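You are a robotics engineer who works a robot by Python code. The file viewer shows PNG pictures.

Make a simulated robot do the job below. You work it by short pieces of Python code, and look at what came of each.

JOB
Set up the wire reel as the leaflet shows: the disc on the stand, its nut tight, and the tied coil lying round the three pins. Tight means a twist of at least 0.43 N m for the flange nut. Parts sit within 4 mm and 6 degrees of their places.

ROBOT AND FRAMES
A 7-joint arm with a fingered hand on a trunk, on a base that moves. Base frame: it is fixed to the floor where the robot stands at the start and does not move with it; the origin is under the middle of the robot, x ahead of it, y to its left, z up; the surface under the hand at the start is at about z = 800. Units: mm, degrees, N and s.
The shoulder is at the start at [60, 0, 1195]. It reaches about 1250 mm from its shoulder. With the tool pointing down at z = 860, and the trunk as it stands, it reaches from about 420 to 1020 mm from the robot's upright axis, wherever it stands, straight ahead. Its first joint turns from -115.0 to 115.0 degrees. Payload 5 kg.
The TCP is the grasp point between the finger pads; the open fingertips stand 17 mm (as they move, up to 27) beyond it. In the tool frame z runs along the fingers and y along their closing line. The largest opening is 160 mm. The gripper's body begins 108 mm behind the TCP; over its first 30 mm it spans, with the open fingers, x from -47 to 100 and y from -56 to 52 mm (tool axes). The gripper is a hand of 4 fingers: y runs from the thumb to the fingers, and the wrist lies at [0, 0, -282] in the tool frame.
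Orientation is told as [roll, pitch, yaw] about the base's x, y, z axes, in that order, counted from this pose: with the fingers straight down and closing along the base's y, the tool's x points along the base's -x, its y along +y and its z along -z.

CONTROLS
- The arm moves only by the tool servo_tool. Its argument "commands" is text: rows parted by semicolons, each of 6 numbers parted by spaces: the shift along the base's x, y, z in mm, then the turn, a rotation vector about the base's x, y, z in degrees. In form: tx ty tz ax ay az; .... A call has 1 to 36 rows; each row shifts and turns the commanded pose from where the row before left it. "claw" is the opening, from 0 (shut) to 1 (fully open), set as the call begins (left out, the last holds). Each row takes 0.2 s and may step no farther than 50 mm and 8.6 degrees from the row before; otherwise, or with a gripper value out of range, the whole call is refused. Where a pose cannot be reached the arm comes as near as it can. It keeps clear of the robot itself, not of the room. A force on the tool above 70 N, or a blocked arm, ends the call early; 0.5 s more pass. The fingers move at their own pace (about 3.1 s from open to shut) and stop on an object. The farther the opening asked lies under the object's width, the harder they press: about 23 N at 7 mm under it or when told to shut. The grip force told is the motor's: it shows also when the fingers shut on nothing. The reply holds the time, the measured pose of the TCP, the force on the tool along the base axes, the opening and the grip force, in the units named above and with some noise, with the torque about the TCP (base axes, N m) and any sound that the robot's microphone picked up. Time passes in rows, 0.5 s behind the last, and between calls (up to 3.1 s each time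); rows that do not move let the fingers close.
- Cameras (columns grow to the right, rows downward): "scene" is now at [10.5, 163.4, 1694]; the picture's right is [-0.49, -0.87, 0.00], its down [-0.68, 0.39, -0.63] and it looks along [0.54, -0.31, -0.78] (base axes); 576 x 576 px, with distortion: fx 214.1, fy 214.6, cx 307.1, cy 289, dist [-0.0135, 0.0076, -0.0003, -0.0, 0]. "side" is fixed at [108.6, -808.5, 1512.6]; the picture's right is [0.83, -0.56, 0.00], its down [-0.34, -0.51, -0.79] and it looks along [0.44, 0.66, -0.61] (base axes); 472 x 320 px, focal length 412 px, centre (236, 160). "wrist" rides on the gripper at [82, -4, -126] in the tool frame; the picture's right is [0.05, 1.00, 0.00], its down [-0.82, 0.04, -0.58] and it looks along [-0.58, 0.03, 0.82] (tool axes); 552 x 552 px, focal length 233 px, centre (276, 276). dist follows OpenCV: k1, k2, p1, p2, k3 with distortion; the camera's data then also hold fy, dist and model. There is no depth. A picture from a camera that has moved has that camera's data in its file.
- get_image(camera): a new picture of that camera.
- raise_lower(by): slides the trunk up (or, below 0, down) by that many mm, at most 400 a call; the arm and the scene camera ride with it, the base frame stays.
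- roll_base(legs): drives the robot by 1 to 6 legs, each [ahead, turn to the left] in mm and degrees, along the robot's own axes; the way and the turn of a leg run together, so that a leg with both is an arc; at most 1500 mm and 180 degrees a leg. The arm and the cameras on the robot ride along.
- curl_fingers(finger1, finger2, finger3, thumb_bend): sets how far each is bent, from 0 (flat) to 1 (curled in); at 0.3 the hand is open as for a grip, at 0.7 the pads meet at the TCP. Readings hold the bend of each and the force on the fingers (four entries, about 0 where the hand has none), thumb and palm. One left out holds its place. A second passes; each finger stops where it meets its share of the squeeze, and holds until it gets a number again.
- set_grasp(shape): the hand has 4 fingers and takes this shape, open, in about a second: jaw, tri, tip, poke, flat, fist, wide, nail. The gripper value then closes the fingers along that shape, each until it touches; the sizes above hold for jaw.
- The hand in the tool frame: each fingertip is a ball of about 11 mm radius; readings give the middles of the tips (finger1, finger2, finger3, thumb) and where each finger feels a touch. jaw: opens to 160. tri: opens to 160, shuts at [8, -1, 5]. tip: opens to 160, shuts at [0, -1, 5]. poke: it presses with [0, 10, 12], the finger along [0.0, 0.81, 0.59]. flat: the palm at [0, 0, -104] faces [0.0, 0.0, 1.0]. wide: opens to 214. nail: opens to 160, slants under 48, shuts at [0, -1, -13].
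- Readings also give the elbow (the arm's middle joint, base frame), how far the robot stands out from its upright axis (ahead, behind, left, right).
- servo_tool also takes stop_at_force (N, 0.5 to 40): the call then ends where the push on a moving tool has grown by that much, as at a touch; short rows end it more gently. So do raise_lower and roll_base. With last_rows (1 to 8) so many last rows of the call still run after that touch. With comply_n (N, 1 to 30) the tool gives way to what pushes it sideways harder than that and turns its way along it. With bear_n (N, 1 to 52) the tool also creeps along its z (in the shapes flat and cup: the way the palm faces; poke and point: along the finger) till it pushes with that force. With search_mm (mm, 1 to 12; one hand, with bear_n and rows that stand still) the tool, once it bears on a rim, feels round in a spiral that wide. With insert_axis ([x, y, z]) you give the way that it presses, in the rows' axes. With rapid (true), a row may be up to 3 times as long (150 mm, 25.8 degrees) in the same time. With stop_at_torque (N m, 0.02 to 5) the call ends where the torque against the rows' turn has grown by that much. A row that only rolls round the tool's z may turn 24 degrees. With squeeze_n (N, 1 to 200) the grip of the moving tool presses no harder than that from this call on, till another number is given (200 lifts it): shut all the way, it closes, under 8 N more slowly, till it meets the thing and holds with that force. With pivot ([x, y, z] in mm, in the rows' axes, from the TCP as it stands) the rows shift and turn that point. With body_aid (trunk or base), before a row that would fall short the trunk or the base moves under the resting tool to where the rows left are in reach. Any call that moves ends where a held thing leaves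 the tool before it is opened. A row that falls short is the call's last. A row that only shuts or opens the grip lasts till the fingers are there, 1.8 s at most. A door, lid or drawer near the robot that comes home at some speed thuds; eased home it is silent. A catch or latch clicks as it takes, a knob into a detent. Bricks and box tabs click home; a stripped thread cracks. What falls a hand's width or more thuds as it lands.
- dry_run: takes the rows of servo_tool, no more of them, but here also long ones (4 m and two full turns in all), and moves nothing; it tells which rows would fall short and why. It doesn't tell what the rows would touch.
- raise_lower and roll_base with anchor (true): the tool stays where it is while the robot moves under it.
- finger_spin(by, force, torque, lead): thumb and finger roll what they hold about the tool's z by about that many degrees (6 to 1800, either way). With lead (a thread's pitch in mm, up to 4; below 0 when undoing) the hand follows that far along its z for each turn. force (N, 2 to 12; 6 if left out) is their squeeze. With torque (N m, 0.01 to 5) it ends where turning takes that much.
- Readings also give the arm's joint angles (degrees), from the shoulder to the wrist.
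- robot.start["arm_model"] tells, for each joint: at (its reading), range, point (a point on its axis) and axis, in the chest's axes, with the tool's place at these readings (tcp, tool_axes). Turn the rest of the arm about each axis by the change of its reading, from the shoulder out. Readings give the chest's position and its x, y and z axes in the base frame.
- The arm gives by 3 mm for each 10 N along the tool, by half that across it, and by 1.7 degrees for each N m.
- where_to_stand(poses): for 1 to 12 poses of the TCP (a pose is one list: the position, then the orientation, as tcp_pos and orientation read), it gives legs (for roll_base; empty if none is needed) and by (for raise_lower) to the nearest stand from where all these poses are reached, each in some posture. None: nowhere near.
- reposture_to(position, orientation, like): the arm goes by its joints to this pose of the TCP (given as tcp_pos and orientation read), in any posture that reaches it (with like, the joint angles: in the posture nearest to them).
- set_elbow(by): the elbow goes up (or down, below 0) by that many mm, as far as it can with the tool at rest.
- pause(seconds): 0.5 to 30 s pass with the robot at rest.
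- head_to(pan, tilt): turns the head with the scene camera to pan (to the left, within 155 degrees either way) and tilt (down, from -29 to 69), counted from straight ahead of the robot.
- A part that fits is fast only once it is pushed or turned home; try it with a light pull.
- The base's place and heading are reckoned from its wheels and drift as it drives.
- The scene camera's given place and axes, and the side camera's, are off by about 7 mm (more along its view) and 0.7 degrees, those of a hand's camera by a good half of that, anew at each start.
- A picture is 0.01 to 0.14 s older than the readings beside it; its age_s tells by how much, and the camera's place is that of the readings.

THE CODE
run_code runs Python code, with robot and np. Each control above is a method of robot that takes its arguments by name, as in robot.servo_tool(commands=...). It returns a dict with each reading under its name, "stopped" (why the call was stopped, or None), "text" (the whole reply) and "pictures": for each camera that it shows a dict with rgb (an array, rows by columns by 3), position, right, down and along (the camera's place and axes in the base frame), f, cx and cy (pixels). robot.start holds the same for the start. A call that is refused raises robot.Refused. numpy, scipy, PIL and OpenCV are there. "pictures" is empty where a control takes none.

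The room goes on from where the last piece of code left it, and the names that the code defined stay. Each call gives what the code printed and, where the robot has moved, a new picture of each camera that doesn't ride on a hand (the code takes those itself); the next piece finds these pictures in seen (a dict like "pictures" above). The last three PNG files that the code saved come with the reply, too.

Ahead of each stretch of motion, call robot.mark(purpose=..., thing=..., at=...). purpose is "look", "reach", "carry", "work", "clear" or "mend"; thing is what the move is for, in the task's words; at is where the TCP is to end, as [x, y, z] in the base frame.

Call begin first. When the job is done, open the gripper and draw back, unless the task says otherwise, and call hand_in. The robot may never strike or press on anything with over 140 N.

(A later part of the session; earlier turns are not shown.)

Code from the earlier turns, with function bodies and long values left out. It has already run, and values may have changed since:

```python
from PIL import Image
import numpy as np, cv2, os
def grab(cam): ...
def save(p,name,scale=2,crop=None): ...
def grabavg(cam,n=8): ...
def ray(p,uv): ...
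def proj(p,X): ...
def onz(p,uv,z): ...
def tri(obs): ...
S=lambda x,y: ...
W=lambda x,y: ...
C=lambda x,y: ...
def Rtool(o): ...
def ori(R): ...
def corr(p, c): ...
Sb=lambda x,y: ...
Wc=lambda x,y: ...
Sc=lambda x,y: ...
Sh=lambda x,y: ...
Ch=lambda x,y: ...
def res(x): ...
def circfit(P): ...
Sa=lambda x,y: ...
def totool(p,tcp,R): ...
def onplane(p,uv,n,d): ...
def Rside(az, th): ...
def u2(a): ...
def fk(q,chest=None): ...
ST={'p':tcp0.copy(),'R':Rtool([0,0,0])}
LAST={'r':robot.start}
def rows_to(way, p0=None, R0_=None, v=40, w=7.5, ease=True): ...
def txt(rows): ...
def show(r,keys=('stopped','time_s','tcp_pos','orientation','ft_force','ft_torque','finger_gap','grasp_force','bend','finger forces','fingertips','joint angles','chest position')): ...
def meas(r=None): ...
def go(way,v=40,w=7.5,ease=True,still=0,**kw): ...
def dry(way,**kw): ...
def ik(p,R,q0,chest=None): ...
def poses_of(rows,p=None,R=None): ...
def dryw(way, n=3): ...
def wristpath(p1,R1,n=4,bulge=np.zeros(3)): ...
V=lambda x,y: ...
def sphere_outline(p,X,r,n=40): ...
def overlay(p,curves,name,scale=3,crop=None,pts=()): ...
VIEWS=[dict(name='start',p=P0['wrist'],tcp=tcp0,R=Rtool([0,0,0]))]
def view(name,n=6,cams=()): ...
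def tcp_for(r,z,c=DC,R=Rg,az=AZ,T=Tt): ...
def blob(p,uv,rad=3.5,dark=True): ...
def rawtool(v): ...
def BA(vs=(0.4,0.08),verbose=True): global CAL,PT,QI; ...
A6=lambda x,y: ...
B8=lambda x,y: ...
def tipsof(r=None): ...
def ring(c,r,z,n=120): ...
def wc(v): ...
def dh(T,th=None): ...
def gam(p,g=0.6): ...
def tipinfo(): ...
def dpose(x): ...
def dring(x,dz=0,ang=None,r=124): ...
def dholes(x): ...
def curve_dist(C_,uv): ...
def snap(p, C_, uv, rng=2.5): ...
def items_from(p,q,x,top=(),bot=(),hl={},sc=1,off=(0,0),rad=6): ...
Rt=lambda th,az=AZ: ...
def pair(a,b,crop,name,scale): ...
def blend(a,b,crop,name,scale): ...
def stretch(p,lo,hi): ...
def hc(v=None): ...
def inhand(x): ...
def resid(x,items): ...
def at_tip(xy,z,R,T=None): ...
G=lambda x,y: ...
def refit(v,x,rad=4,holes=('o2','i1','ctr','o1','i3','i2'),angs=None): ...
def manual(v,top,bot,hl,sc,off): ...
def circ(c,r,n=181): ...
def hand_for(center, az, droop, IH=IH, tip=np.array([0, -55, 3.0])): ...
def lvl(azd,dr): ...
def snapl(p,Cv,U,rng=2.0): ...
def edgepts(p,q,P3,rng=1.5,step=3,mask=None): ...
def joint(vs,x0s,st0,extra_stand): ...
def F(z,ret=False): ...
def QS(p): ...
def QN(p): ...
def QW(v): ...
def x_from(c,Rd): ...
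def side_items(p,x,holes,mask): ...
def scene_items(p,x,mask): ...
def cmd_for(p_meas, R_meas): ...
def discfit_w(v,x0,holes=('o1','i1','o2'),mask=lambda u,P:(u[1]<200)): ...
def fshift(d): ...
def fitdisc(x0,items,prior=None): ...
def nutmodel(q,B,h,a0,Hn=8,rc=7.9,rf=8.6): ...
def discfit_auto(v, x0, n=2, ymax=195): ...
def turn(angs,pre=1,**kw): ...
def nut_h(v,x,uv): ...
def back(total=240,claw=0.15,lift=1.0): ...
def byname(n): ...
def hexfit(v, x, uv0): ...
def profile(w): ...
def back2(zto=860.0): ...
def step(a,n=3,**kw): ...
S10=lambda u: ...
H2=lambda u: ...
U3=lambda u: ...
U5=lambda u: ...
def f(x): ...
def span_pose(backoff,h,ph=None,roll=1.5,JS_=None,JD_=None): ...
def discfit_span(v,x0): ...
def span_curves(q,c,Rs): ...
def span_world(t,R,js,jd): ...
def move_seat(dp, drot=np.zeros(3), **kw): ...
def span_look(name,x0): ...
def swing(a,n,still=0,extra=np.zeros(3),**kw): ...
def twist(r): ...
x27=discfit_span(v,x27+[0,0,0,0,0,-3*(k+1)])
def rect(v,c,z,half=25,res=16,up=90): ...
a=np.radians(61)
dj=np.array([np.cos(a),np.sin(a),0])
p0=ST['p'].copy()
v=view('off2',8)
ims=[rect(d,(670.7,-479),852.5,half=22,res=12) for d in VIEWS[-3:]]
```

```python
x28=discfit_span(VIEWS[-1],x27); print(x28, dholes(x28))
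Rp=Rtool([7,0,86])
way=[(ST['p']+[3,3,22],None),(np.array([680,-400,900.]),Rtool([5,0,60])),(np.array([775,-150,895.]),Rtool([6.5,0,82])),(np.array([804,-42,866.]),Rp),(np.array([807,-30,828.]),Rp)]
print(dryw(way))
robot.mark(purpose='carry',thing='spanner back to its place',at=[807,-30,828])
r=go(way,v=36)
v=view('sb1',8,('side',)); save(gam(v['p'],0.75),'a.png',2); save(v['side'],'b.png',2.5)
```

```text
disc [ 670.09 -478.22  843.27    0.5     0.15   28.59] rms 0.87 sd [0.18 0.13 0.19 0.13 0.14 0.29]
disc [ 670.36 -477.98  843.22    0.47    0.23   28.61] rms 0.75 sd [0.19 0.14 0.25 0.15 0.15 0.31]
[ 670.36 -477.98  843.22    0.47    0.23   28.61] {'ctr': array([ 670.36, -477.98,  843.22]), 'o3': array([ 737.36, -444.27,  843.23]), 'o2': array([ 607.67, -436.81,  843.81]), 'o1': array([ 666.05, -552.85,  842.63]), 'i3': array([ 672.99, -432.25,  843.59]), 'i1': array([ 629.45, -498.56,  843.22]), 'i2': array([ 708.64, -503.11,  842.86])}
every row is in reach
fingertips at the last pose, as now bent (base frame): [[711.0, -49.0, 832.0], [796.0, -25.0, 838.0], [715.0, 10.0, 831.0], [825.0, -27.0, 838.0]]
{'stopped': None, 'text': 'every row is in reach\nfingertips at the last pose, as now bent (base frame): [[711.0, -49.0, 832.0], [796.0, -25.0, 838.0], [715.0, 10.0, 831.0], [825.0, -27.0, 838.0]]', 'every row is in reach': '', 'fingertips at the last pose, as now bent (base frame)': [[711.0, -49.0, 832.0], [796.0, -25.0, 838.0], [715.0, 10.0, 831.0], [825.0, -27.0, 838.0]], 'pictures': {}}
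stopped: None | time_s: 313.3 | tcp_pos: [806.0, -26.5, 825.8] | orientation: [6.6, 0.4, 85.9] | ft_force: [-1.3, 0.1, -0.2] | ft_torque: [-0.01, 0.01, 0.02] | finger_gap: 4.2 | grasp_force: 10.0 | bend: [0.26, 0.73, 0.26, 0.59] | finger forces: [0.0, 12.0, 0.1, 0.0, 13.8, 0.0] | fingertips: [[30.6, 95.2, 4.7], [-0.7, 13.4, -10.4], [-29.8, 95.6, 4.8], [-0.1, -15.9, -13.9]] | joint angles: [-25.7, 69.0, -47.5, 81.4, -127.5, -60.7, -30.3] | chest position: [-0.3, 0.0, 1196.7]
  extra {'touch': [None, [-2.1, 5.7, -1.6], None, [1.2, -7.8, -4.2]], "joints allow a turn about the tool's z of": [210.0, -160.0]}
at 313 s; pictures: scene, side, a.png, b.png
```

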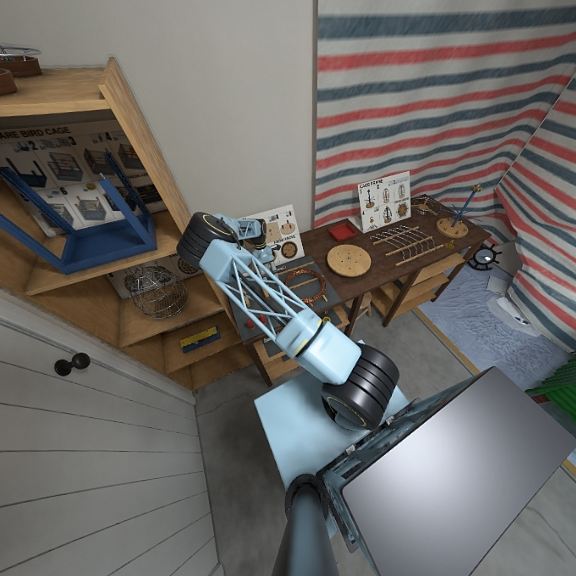

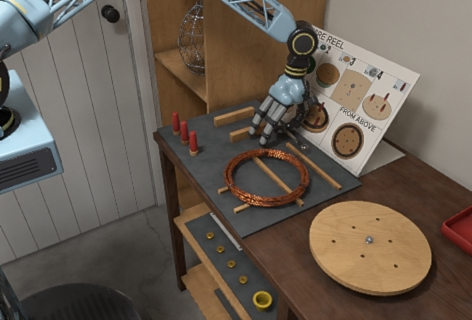

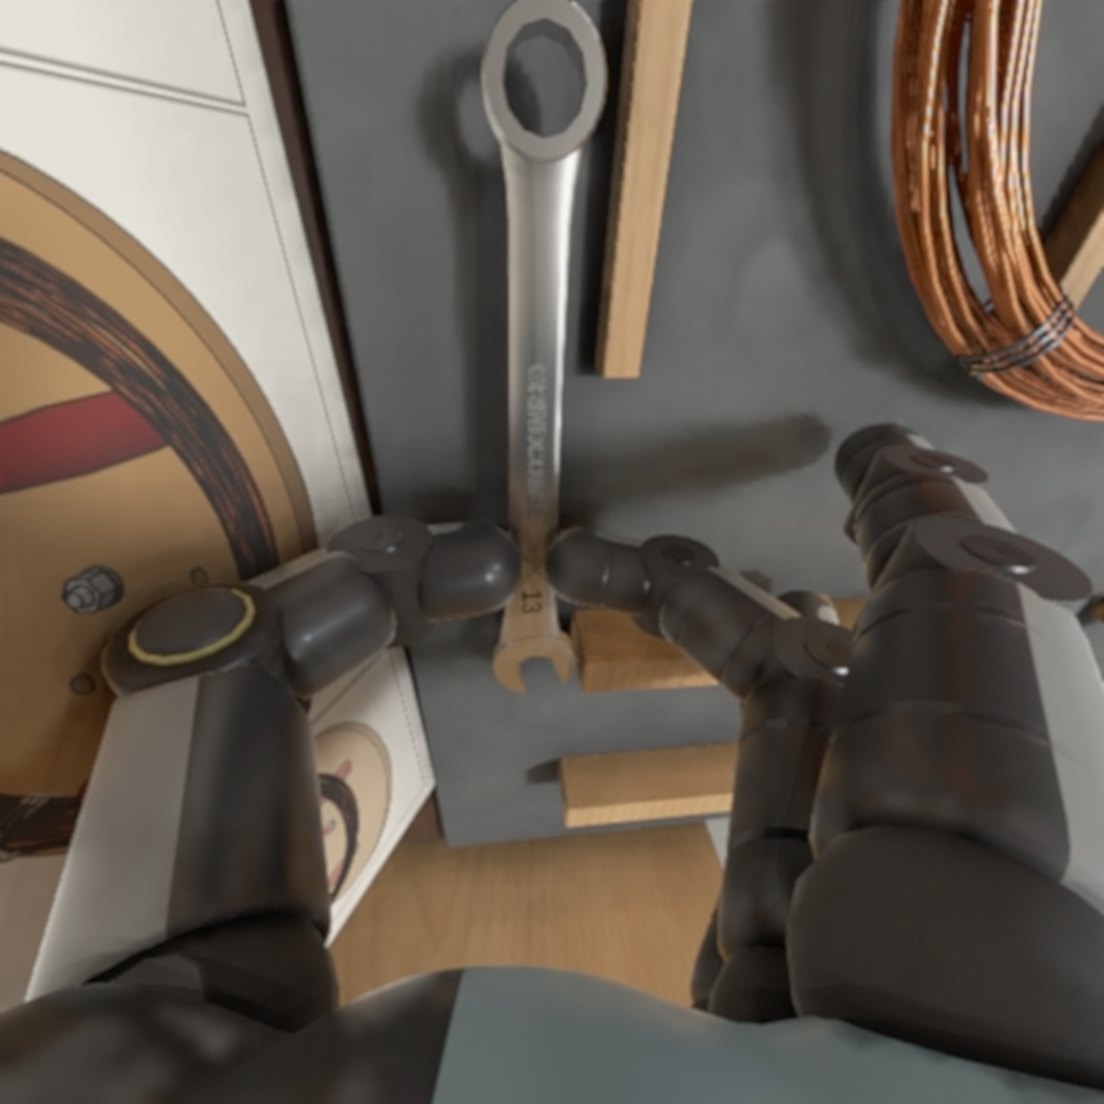

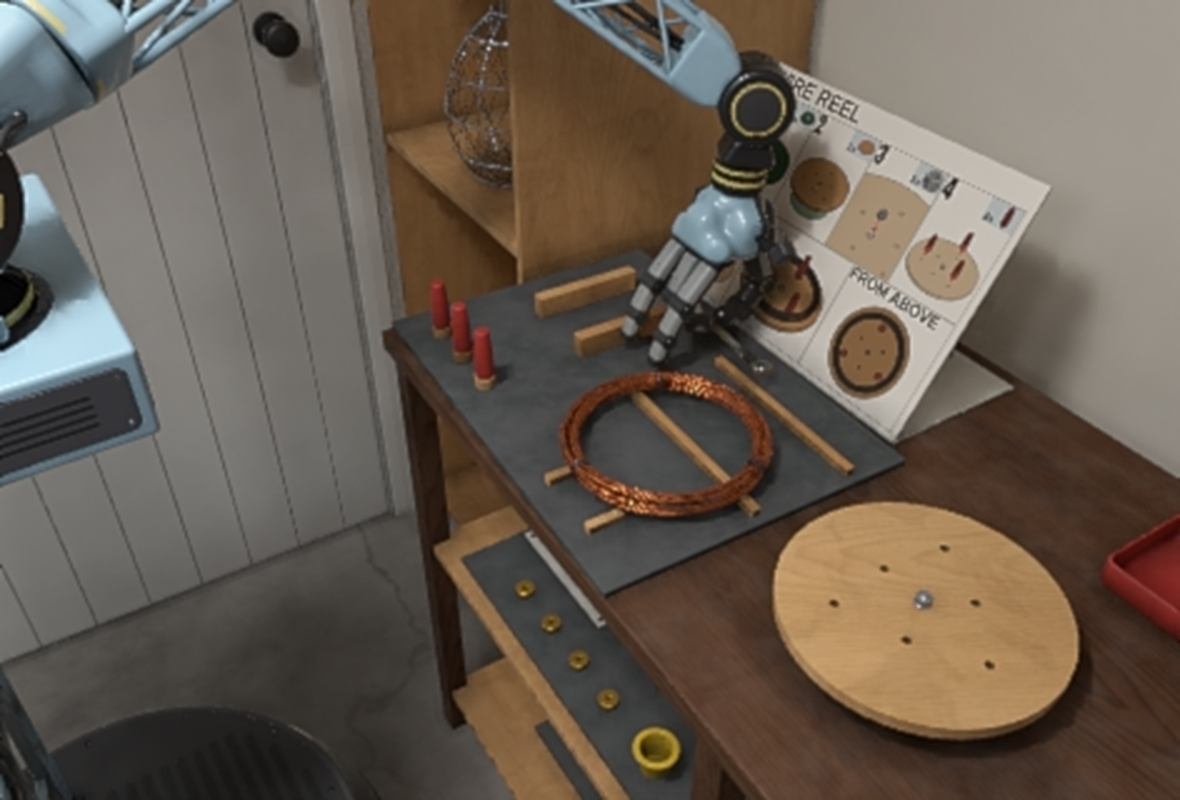

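```python
robot.mark(purpose='carry',thing='spanner back to its place',at=[807.5,-31,807])
p0=ST['p'].copy()
r=go([(p0+[1.5,-4,-8],None),(p0+[1.5,-4.5,-21],None)],v=5,stop_at_force=3)
v=view('sb2',8,('side',)); save(gam(v['p'],0.75),'a.png',2); save(v['side'],'b.png',6,(230,80,370,200))
```

```text
stopped: stopped in row 4: the force on the tool changed by as much as was asked; the commanded pose now lies on the row's line, as far along as the tool got | time_s: 314.6 | tcp_pos: [808.9, -31.7, 821.1] | orientation: [6.5, 0.4, 85.9] | ft_force: [-0.1, -0.2, -0.6] | ft_torque: [0.0, 0.03, -0.03] | finger_gap: 5.5 | grasp_force: 4.9 | bend: [0.26, 0.74, 0.26, 0.59] | finger forces: [0.0, 14.6, 0.0, 0.0, 18.1, 0.0] | fingertips: [[30.6, 95.2, 4.7], [-0.5, 12.1, -12.2], [-29.8, 95.6, 4.8], [-0.1, -16.8, -13.4]] | joint angles: [-25.2, 69.4, -47.3, 81.0, -127.3, -60.5, -30.6] | chest position: [0.0, 0.0, 1196.7]
  extra {'touch': [None, [-1.1, 4.7, -3.5], None, [1.3, -9.2, -2.7]], "joints allow a turn about the tool's z of": [210.0, -160.0], 'stopped in row 4': "the force on the tool changed by as much as was asked; the commanded pose now lies on the row's line, as far along as the tool got"}
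at 315 s; pictures: scene, side, a.png, b.png
```

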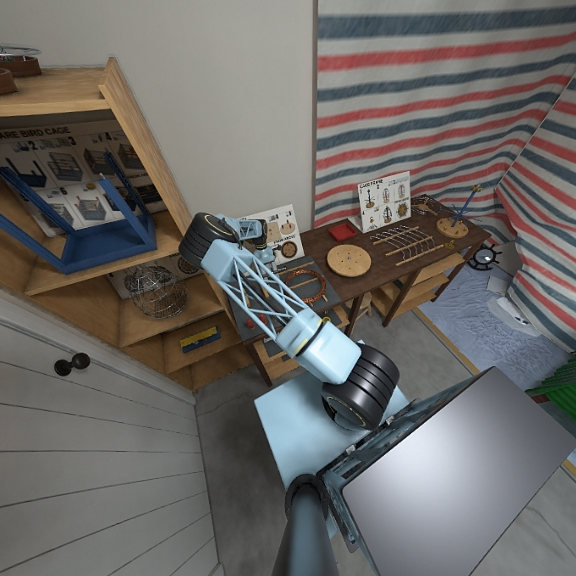

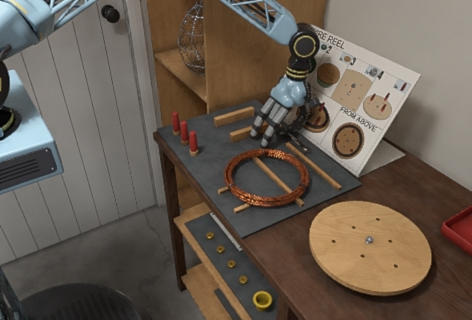

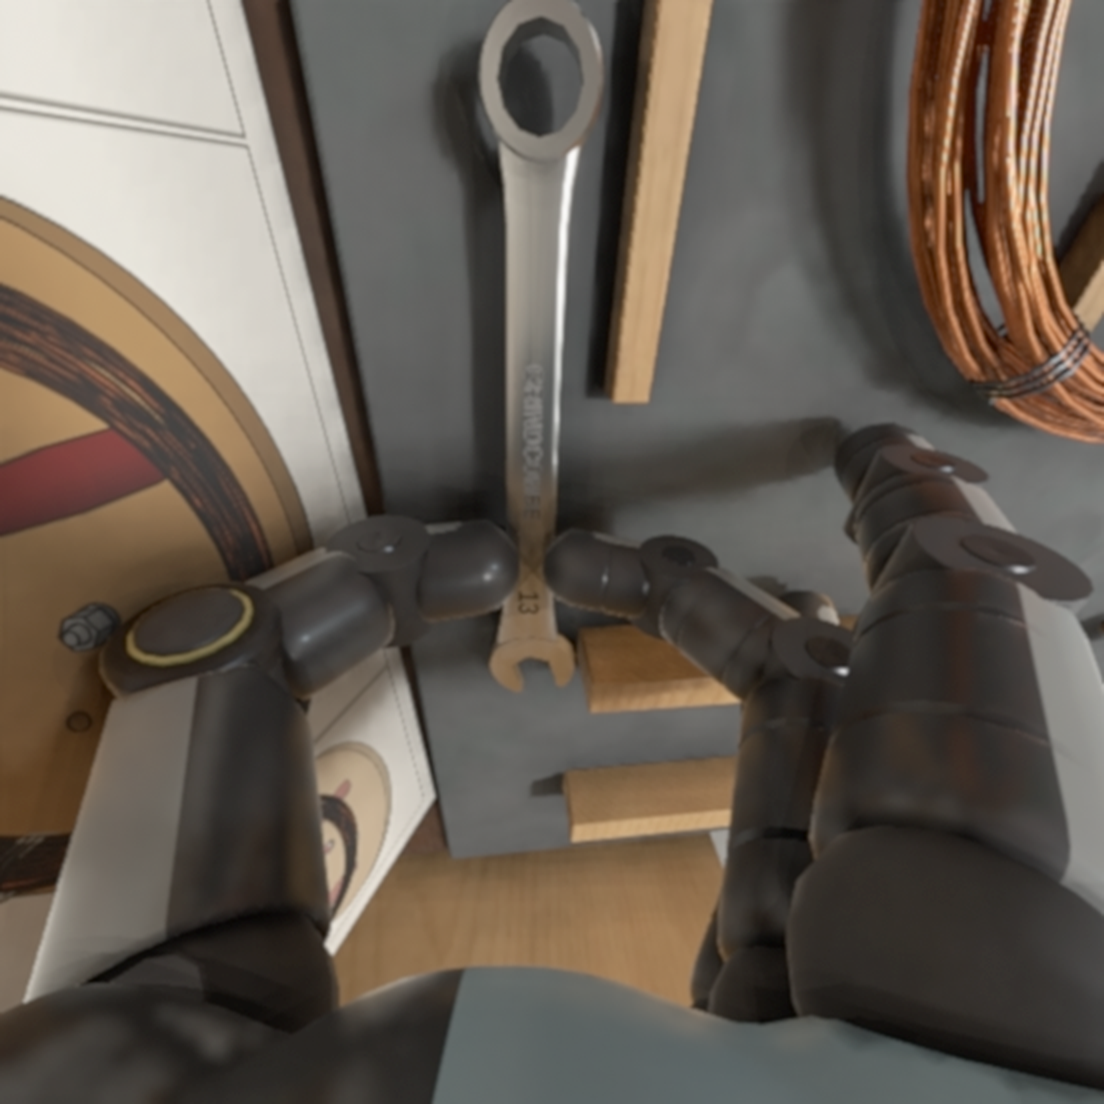

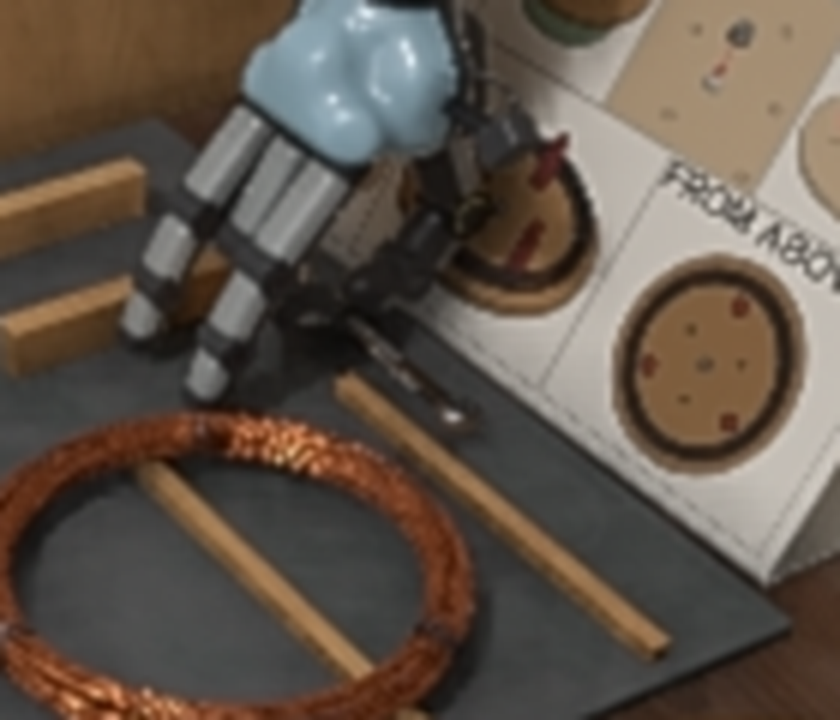

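```python
p0=ST['p'].copy(); print(p0)
r=go([(p0+[0,0,-13],None)],v=4,stop_at_force=6)
v=view('sb3',8,('side',)); save(gam(v['p'],0.75),'a.png',2)
```

```text
[808.9 -31.7 821.1]
stopped: stopped in row 5: the force on the tool changed by as much as was asked; the commanded pose now lies on the row's line, as far along as the tool got | time_s: 316.1 | tcp_pos: [807.4, -29.5, 811.8] | orientation: [6.2, 0.4, 85.8] | ft_force: [0.0, -0.1, 1.2] | ft_torque: [-0.06, -0.02, 0.02] | finger_gap: 5.4 | grasp_force: 5.4 | bend: [0.19, 0.74, 0.2, 0.59] | finger forces: [0.0, 7.2, 0.0, 0.0, 10.8, 0.1] | fingertips: [[29.7, 104.7, 0.2], [-0.5, 12.1, -12.2], [-30.1, 104.0, 0.3], [-0.4, -17.4, -13.3]] | joint angles: [-25.2, 70.0, -47.0, 81.0, -126.8, -59.7, -30.7] | chest position: [-0.3, 0.0, 1196.6]
  extra {'touch': [None, [-1.5, 4.5, -4.8], None, [-1.5, -9.6, -2.3]], "joints allow a turn about the tool's z of": [210.0, -160.0], 'stopped in row 5': "the force on the tool changed by as much as was asked; the commanded pose now lies on the row's line, as far along as the tool got"}
at 316 s; pictures: scene, side, a.png
```

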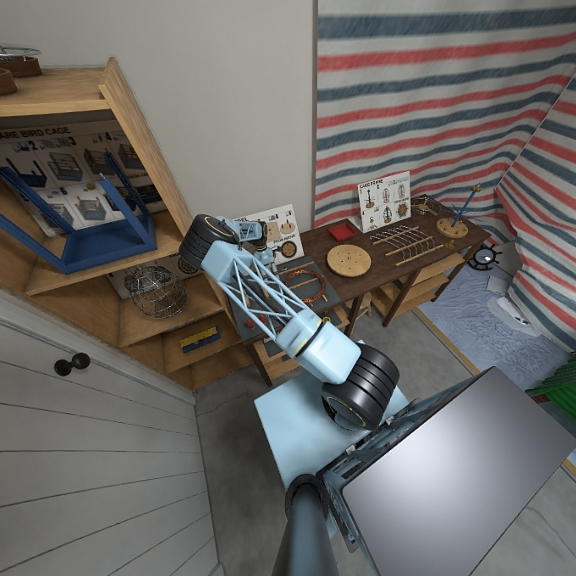

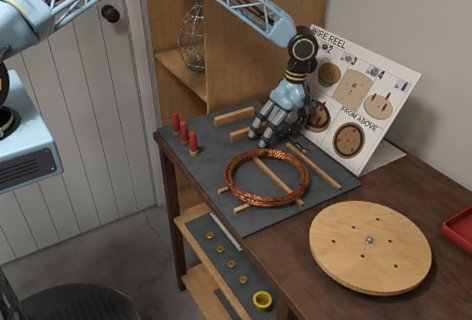

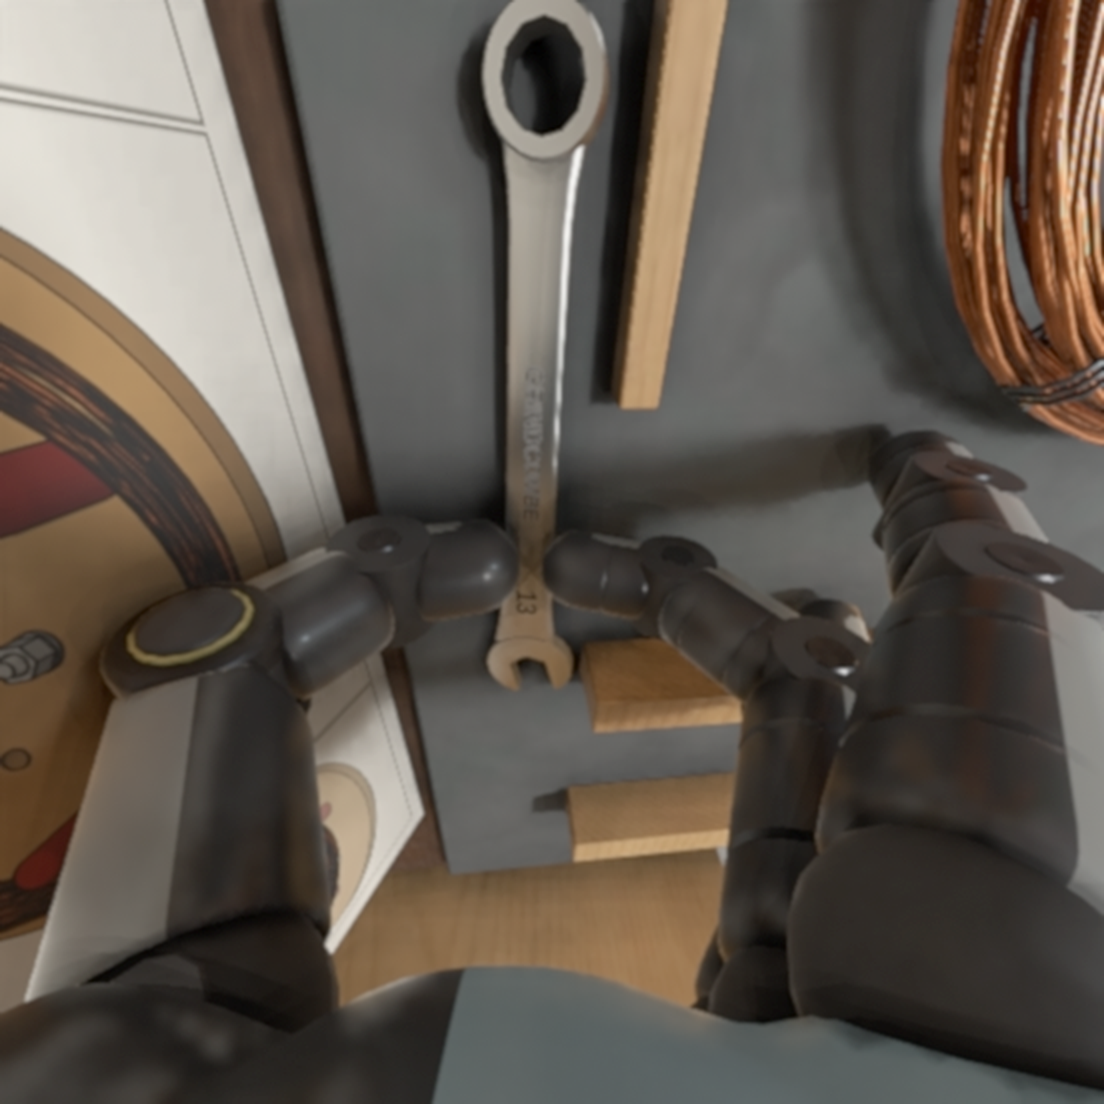

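```python
robot.mark(purpose='clear',thing='spanner',at=[805,-30,850])
r=robot.servo_tool(commands='0 0 0 0 0 0;0 0 0 0 0 0;0 0 0 0 0 0',claw=0.11); LAST['r']=r; show(r)
v=view('sb4',4); save(gam(v['p'],0.75),'a.png',1.5)
Rg=Rtool([0,-30,45]); PINS=[np.array([534.0,38.6]),np.array([537.7,97.5]),np.array([541.0,156.8])]
G1=np.r_[PINS[0],863]-Rg@np.array([0,-1,5.])
pre=G1-80*Rg[:,2]; print(G1,pre)
way=[(ST['p']+[-2,0,25],None),(np.array([770,-30,885.]),Rtool([4,-3,82])),(np.array([620,-15,945.]),Rtool([0,-20,58])),(pre,Rg)]
print(dryw(way)['text'])
Rd=Rtool([0,-30,10]); H=dholes(x28)
print(dryw(way+[(G1,Rg),(G1+[0,0,70],Rg),(H['o3']+[0,0,80],Rd),(H['o3']+[0,0,40],Rd),(H['o1']+[0,0,80],Rd),(H['o1']+[0,0,40],Rd),(H['o2']+[0,0,40],Rd)])['text'])
```

```text
stopped: None | time_s: 318.0 | tcp_pos: [807.5, -29.5, 811.6] | orientation: [6.2, 0.3, 85.8] | ft_force: [-1.5, -0.1, -0.6] | ft_torque: [0.02, -0.01, 0.04] | finger_gap: 19.5 | grasp_force: 0.1 | bend: [0.06, 0.71, 0.04, 0.55] | finger forces: [0.0, 0.0, 0.0, 0.1, 0.0, 0.1] | fingertips: [[29.4, 118.6, -9.0], [-0.6, 18.5, -11.5], [-29.7, 120.1, -10.7], [-0.4, -22.8, -13.4]] | joint angles: [-25.2, 70.0, -47.0, 80.9, -126.8, -59.8, -30.7] | chest position: [-0.2, 0.0, 1196.7]
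  extra {'mean force': [-0.83, -0.11, 0.41], "joints allow a turn about the tool's z of": [210.0, -160.0]}
[531.53  37.54 867.33] [503.24   9.26 936.61]
every row is in reach
fingertips at the last pose, as now bent (base frame): [[399.0, 70.0, 930.0], [487.0, 17.0, 947.0], [434.0, 107.0, 962.0], [516.0, -13.0, 949.0]]
every row is in reach
fingertips at the last pose, as now bent (base frame): [[399.0, 70.0, 930.0], [487.0, 17.0, 947.0], [434.0, 107.0, 962.0], [516.0, -13.0, 949.0]]
every row is in reach
fingertips at the last pose, as now bent (base frame): [[558.0, -326.0, 877.0], [600.0, -420.0, 895.0], [608.0, -316.0, 909.0], [606.0, -462.0, 896.0]]
every row is in reach
fingertips at the last pose, as now bent (base frame): [[558.0, -326.0, 877.0], [600.0, -420.0, 895.0], [608.0, -316.0, 909.0], [606.0, -462.0, 896.0]]
at 318 s; pictures: scene, side, a.png
```

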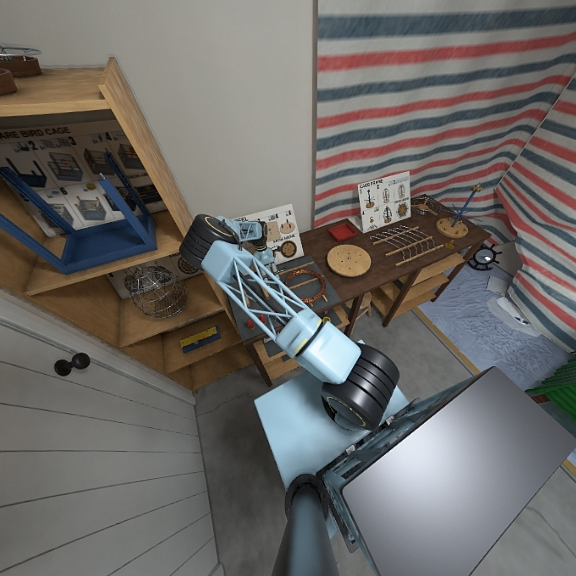

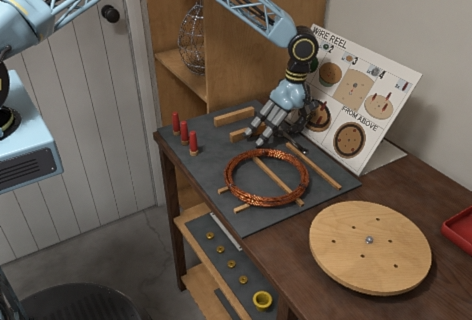

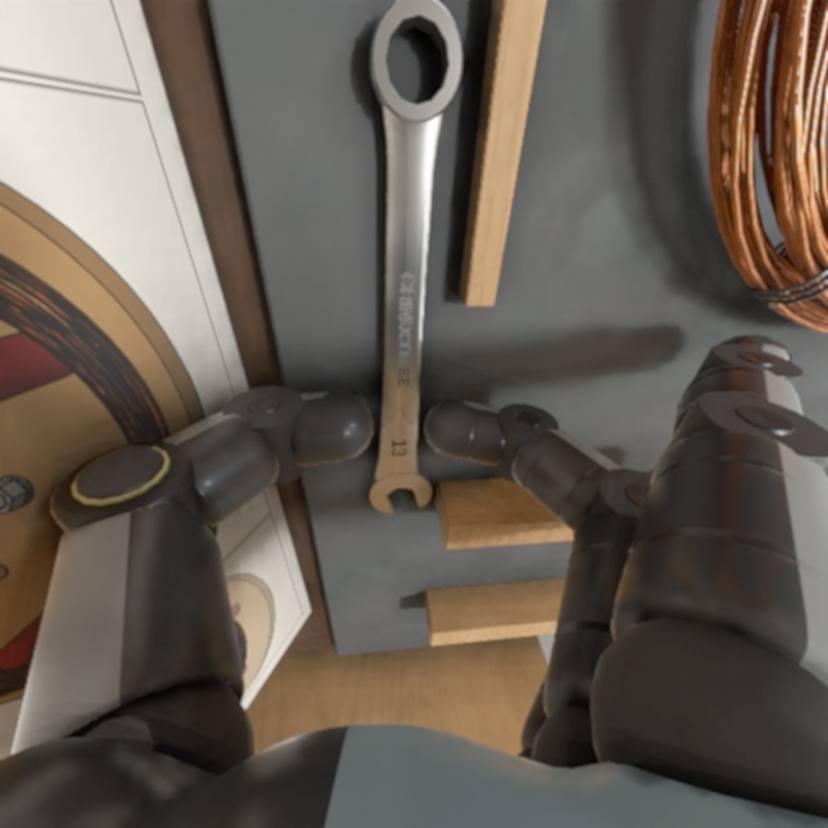

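```python
robot.mark(purpose='reach',thing='first pin',at=list(np.round(G1)))
r=go(way,v=34)
r=robot.set_grasp(shape='tip'); LAST['r']=r; show(r)
v=view('p1a',10,('side',)); save(gam(v['p'],0.8),'a.png',2); save(v['side'],'b.png',2.5)
```

```text
stopped: None | time_s: 321.1 | tcp_pos: [505.3, 6.4, 937.2] | orientation: [0.1, -30.0, 45.1] | ft_force: [0.1, 0.1, 0.6] | ft_torque: [-0.02, 0.0, -0.01] | finger_gap: 18.4 | grasp_force: 0.1 | bend: [0.01, 0.71, 0.01, 0.56] | finger forces: [0.0, 0.0, 0.1, 0.1, 0.0, 0.0] | fingertips: [[30.3, 123.6, -14.0], [-0.6, 18.5, -11.5], [-30.3, 124.9, -15.3], [0.0, -22.0, -14.7]] | joint angles: [-25.7, 33.4, -44.9, 146.9, -77.4, -48.8, -64.9] | chest position: [0.8, -0.3, 1195.6]
  extra {"joints allow a turn about the tool's z of": [240.0, -110.0]}
stopped: None | time_s: 322.0 | tcp_pos: [505.5, 6.3, 937.2] | orientation: [0.1, -30.0, 45.2] | ft_force: [-0.4, 0.1, 0.0] | ft_torque: [-0.03, 0.01, 0.03] | finger_gap: 158.6 | grasp_force: 0.1 | bend: [0.01, 0.32, 0.01, 0.31] | finger forces: [0.0, 0.1, 0.0, 0.1, 0.0, 0.0] | fingertips: [[30.3, 123.6, -14.0], [0.7, 85.8, 8.1], [-30.3, 124.9, -15.3], [0.3, -90.5, 5.0]] | joint angles: [-25.6, 33.4, -44.9, 146.7, -77.7, -48.7, -64.7] | chest position: [0.6, -0.3, 1195.6]
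at 322 s; pictures: scene, side, a.png, b.png
```

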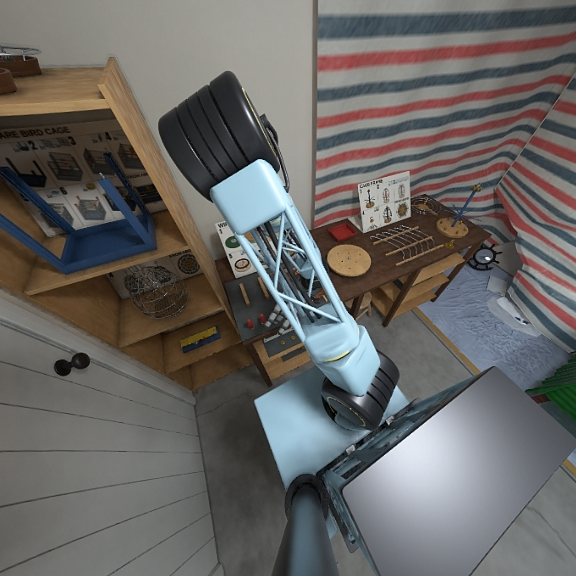

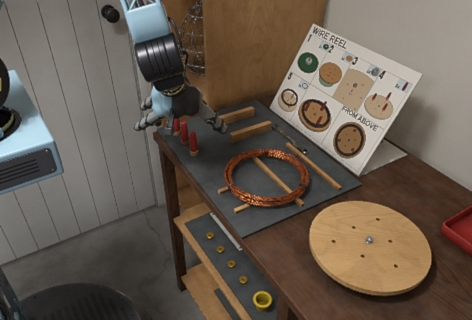

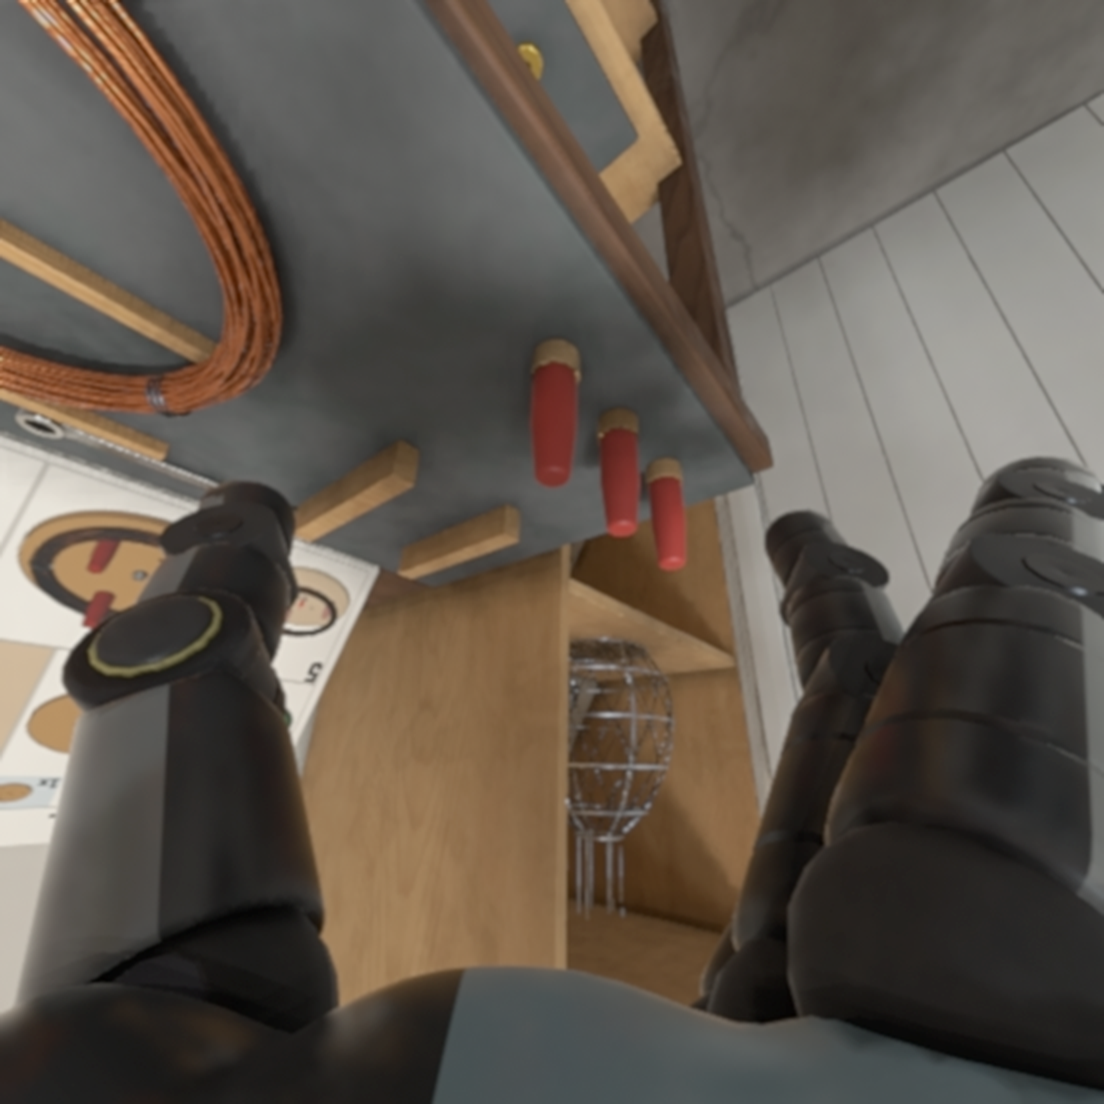

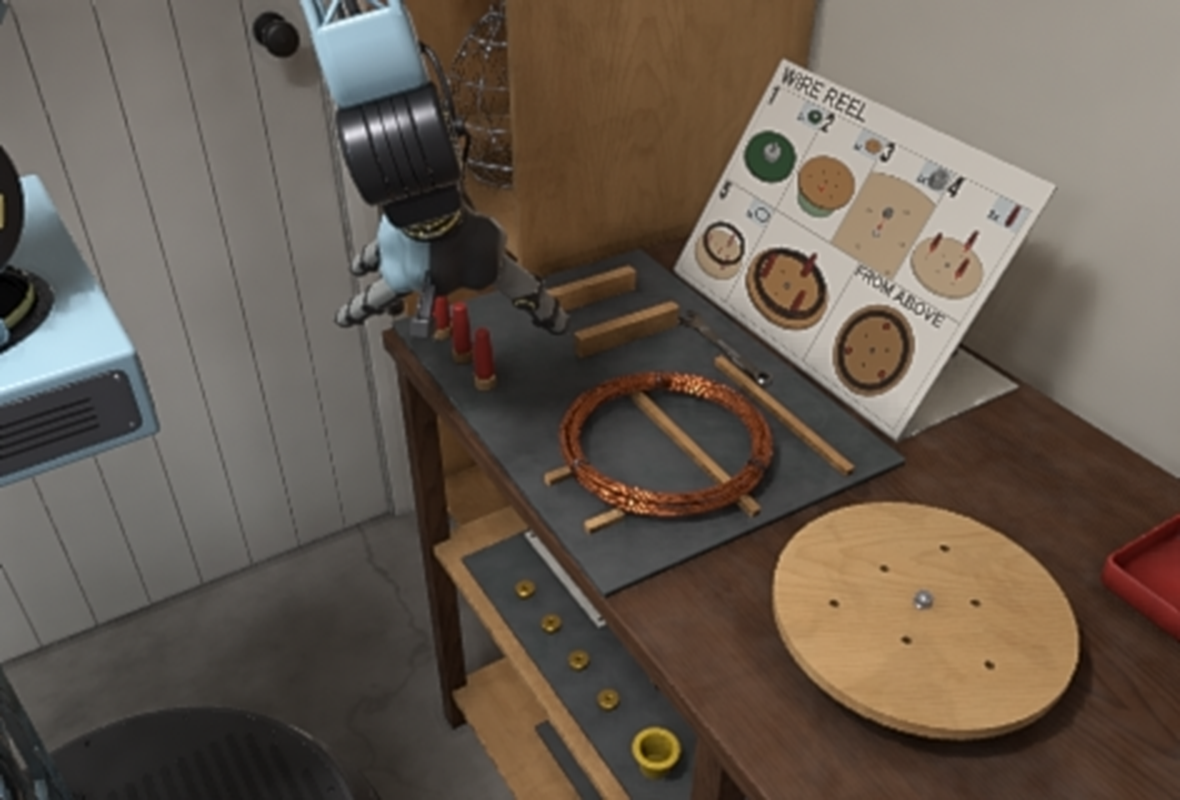

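```python
v=VIEWS[-1]; qw=QW(v)
s0=byname('sb1')[0]['side']; s1=v['side']
for nm,(x0,y0,x1,y1) in dict(left=(272,60,305,112),right=(330,110,380,165),top=(310,30,345,55)).items():
    g0=cv2.cvtColor(byname('loaded')[0]['side']['rgb'],cv2.COLOR_RGB2GRAY).astype(np.float32); g1=cv2.cvtColor(s1['rgb'],cv2.COLOR_RGB2GRAY).astype(np.float32)
    print(nm,cv2.phaseCorrelate(g0[y0:y1,x0:x1],g1[y0:y1,x0:x1]))
qs=QS(s1); print(onz(qs,(668/2.5,270/2.5),803),onz(qs,(675/2.5,270/2.5),803),onz(qs,(897/2.5,440/2.5),803),onz(qs,(901/2.5,438/2.5),803))
cur=[]
for P in PINS:
    cur+=[proj(qw,circ(np.r_[P,z],r)) for z,r in ((885,8),(823,11),(809,12))]
overlay(v['p'],cur,'a.png',9,(250,160,360,295))
save(v['p'],'b.png',9,(250,160,360,295))
save(gam(s1,0.8),'c.png',12,(365,72,420,130))
```

```text
left ((2.923505413604653, -0.46646951448202856), 0.7286976379622158)
right ((1.6838507313058493, -0.7374464554803453), 0.8755087502797445)
top ((-10.702793987669985, 7.286244810374477), 0.16673091755972969)
[872.25 141.24 803.  ] [880.13 135.97 803.  ] [ 858.84 -282.85  803.  ] [ 864.97 -282.89  803.  ]
at 322 s; pictures: a.png, b.png, c.png
```

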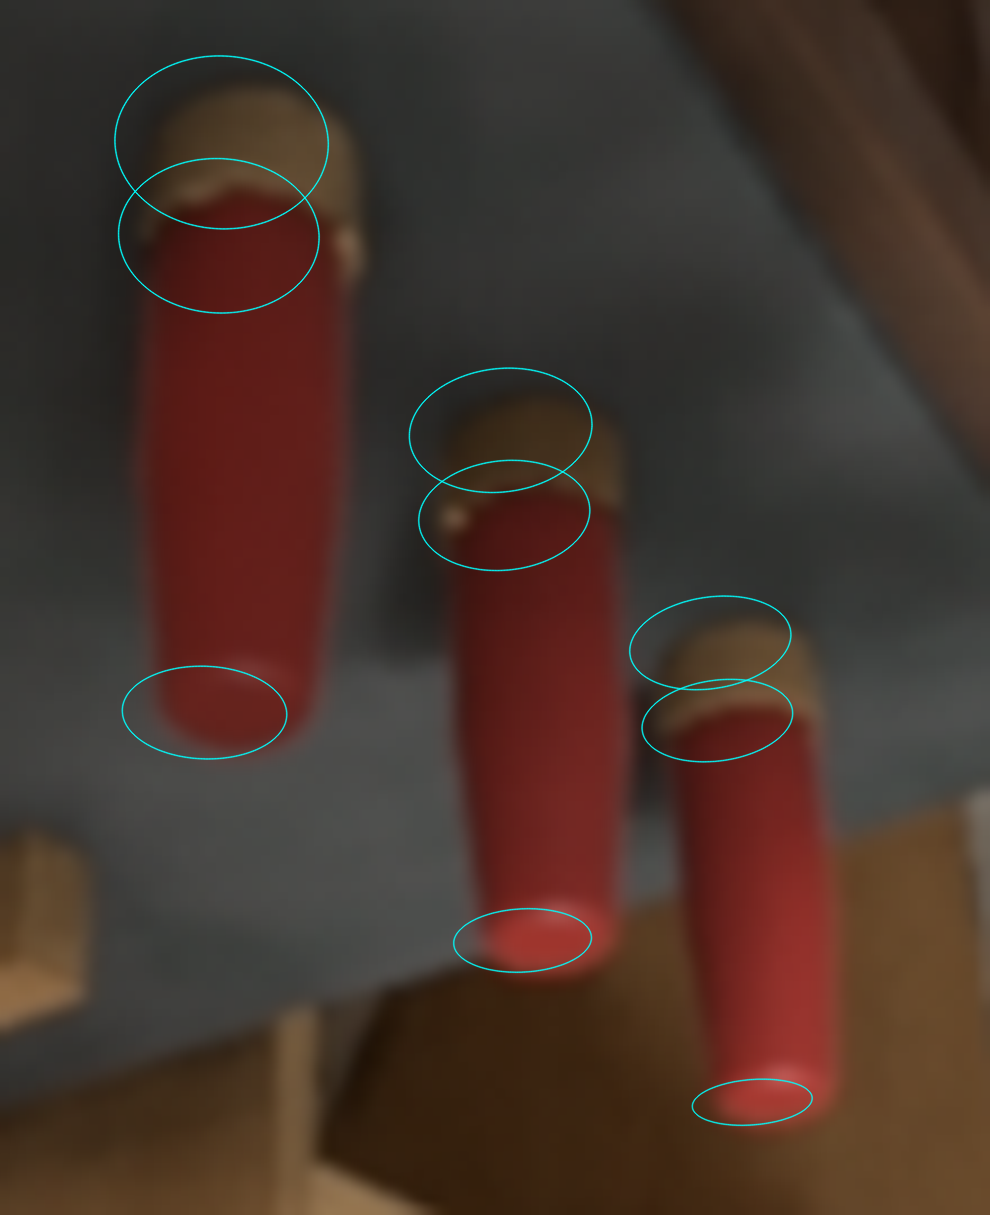

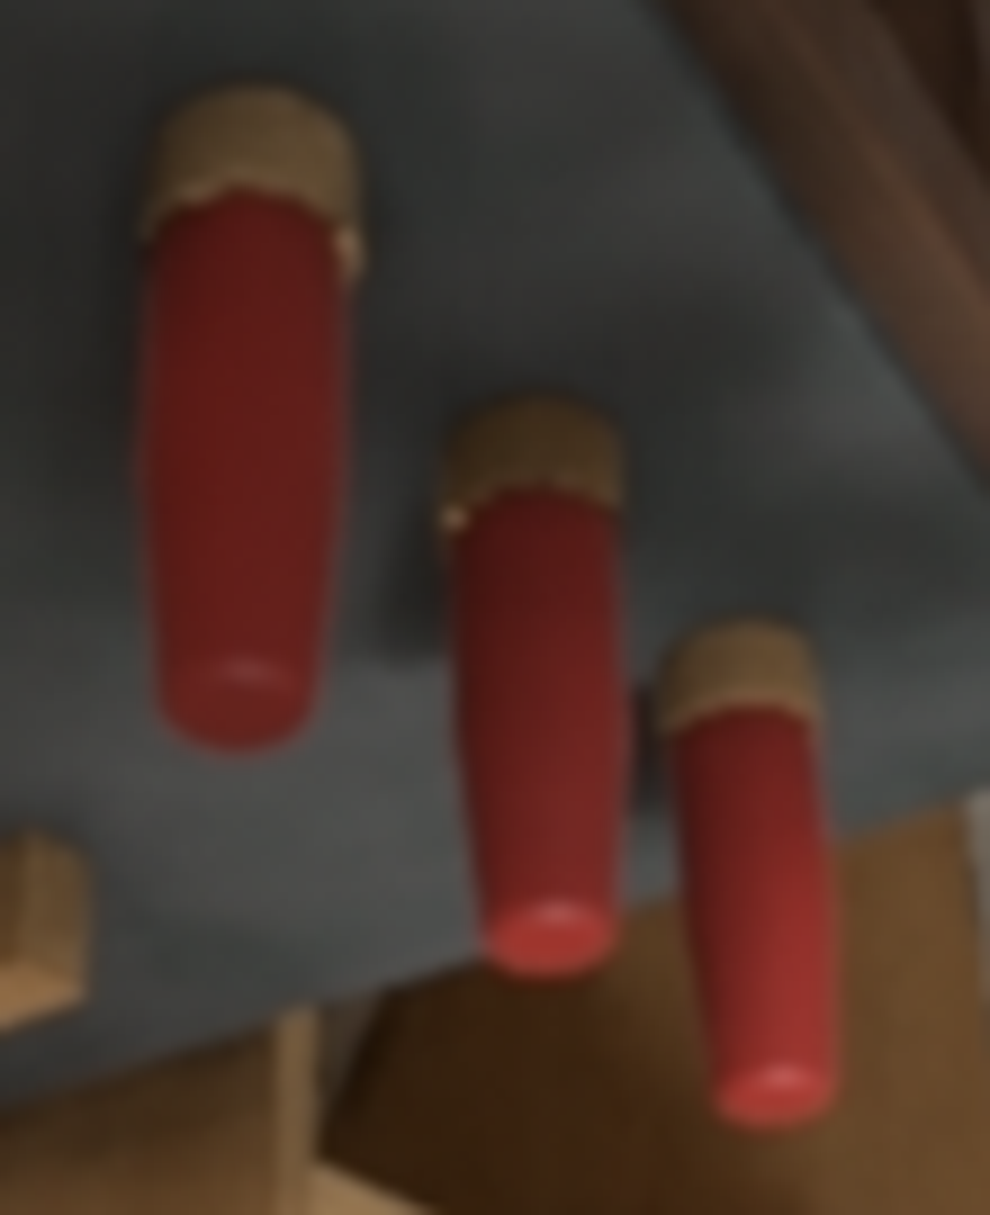

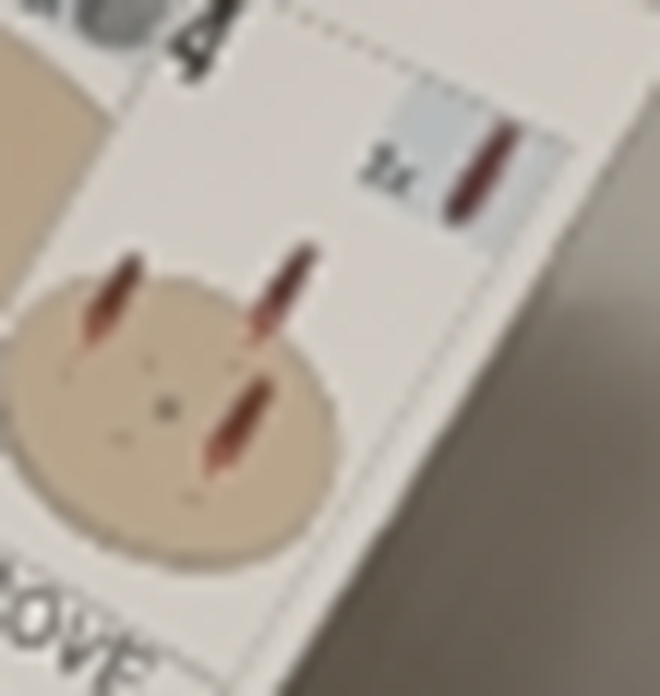

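```python
from scipy.optimize import least_squares
from scipy.ndimage import map_coordinates, gaussian_filter
from scipy.spatial import ConvexHull
def pin_pts(b,ax,prof,n=48):
    ax=ax/np.linalg.norm(ax); e1=np.cross(ax,[0.3,1,0.1]); e1/=np.linalg.norm(e1); e2=np.cross(ax,e1)
    a=np.linspace(0,2*np.pi,n,endpoint=False)
    return np.concatenate([b+h*ax+r*(np.cos(a)[:,None]*e1+np.sin(a)[:,None]*e2) for h,r in prof])
def hull(q,P):
    U=proj(q,P); h=ConvexHull(U); return U[h.vertices],h.equations
def hull_samples(V,step=1.5):
    V=np.r_[V,V[:1]]; s=np.r_[0,np.cumsum(np.linalg.norm(np.diff(V,axis=0),axis=1))]; t=np.arange(0,s[-1],step)
    f=lambda t:np.stack([np.interp(t%s[-1],s,V[:,0]),np.interp(t%s[-1],s,V[:,1])],1)
    P=f(t); T=f(t+0.7)-f(t-0.7); T/=np.linalg.norm(T,axis=1)[:,None]; N=np.stack([T[:,1],-T[:,0]],1)
    c=V.mean(0); N*=np.sign(((P-c)*N).sum(1))[:,None]; return P,N
def mix_edges(p,P,N,w=4.5,mincon=18):
    # edge where the colour is half way between inside and outside
    a=p['rgb'].astype(float); out=[]
    t=np.arange(-w,w+.01,0.25)
    for u,n in zip(P,N):
        S=u+t[:,None]*n; C=np.stack([map_coordinates(a[...,k],[S[:,1]-0.5,S[:,0]-0.5],order=1) for k in range(3)],1)
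        red=C[:,0]-2*C[:,1]*0.5-0*C[:,2]; red=C[:,0]-1.6*C[:,1]+0.3*C[:,2]
        g=-np.gradient(gaussian_filter(red,2.5)); i=np.argmax(g)
        if i<3 or i>len(t)-4 or red[:3].mean()-red[-3:].mean()<mincon: continue
        ww=np.clip(g-0.5*g[i],0,None); ww[np.abs(t-t[i])>2.5]=0
        out.append(u+n*(ww@t/ww.sum()))
    return np.array(out)
def hres(q,P,U):
    V,E=hull(q,P); return (U@E[:,:2].T+E[:,2]).max(1)
PROF=lambda s:[(0,s[0]),(s[1],s[0]),(s[3]-1.2,s[2]),(s[3],s[2]-1.2)]
s=np.array([11,40,7.8,61.]); B=[np.r_[onz(qw,u,823)] for u in ((277.7,188.5),(309.3,219.5),(332.5,242.5))]; print(B)
qs=QS(v['side'])
for it in range(3):
    E=[]
    for b in B:
        V,_=hull(qw,pin_pts(b,np.array([0,0,1.]),PROF(s))); E.append(mix_edges(v['p'],*hull_samples(V)))
    def f(x):
        return np.concatenate([hres(qw,pin_pts(np.r_[x[4+2*i:6+2*i],823],np.array([0,0,1.]),PROF(x[:4])),E[i]) for i in range(3)])
    o=least_squares(f,np.r_[s,np.concatenate([b[:2] for b in B])],loss='soft_l1',f_scale=0.4,diff_step=1e-4)
    s=o.x[:4]; B=[np.r_[o.x[4+2*i:6+2*i],823] for i in range(3)]; print(s,B,np.sqrt(np.mean(o.fun**2)))
cur=[]
for b in B:
    V,_=hull(qw,pin_pts(b,np.array([0,0,1.]),PROF(s))); cur.append(np.r_[V,V[:1]]); cur.append(proj(qw,circ(np.r_[b[:2],808.7],12)))
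overlay(v['p'],cur,'a.png',9,(250,160,360,295),pts=np.concatenate(E)[::3])
cur=[]
for b in B:
    V,_=hull(qs,pin_pts(b,np.array([0,0,1.]),PROF(s))); cur.append(np.r_[V,V[:1]])
overlay(byname('sb1')[0]['side'],cur,'b.png',16,(160,105,210,165))
```

```text
[array([533.15,  42.76, 823.  ]), array([536.89, 103.15, 823.  ]), array([540.95, 164.36, 823.  ])]
[10.62 29.12  7.76 59.63] [array([534.38,  43.73, 823.  ]), array([538.23, 104.62, 823.  ]), array([541.37, 165.32, 823.  ])] 0.18795341481418654
[10.62 29.19  7.75 59.63] [array([534.37,  43.73, 823.  ]), array([538.25, 104.64, 823.  ]), array([541.37, 165.32, 823.  ])] 0.18372326196835678
[10.62 29.13  7.76 59.62] [array([534.37,  43.73, 823.  ]), array([538.25, 104.64, 823.  ]), array([541.37, 165.32, 823.  ])] 0.18466056462878433
at 322 s; pictures: a.png, b.png
```

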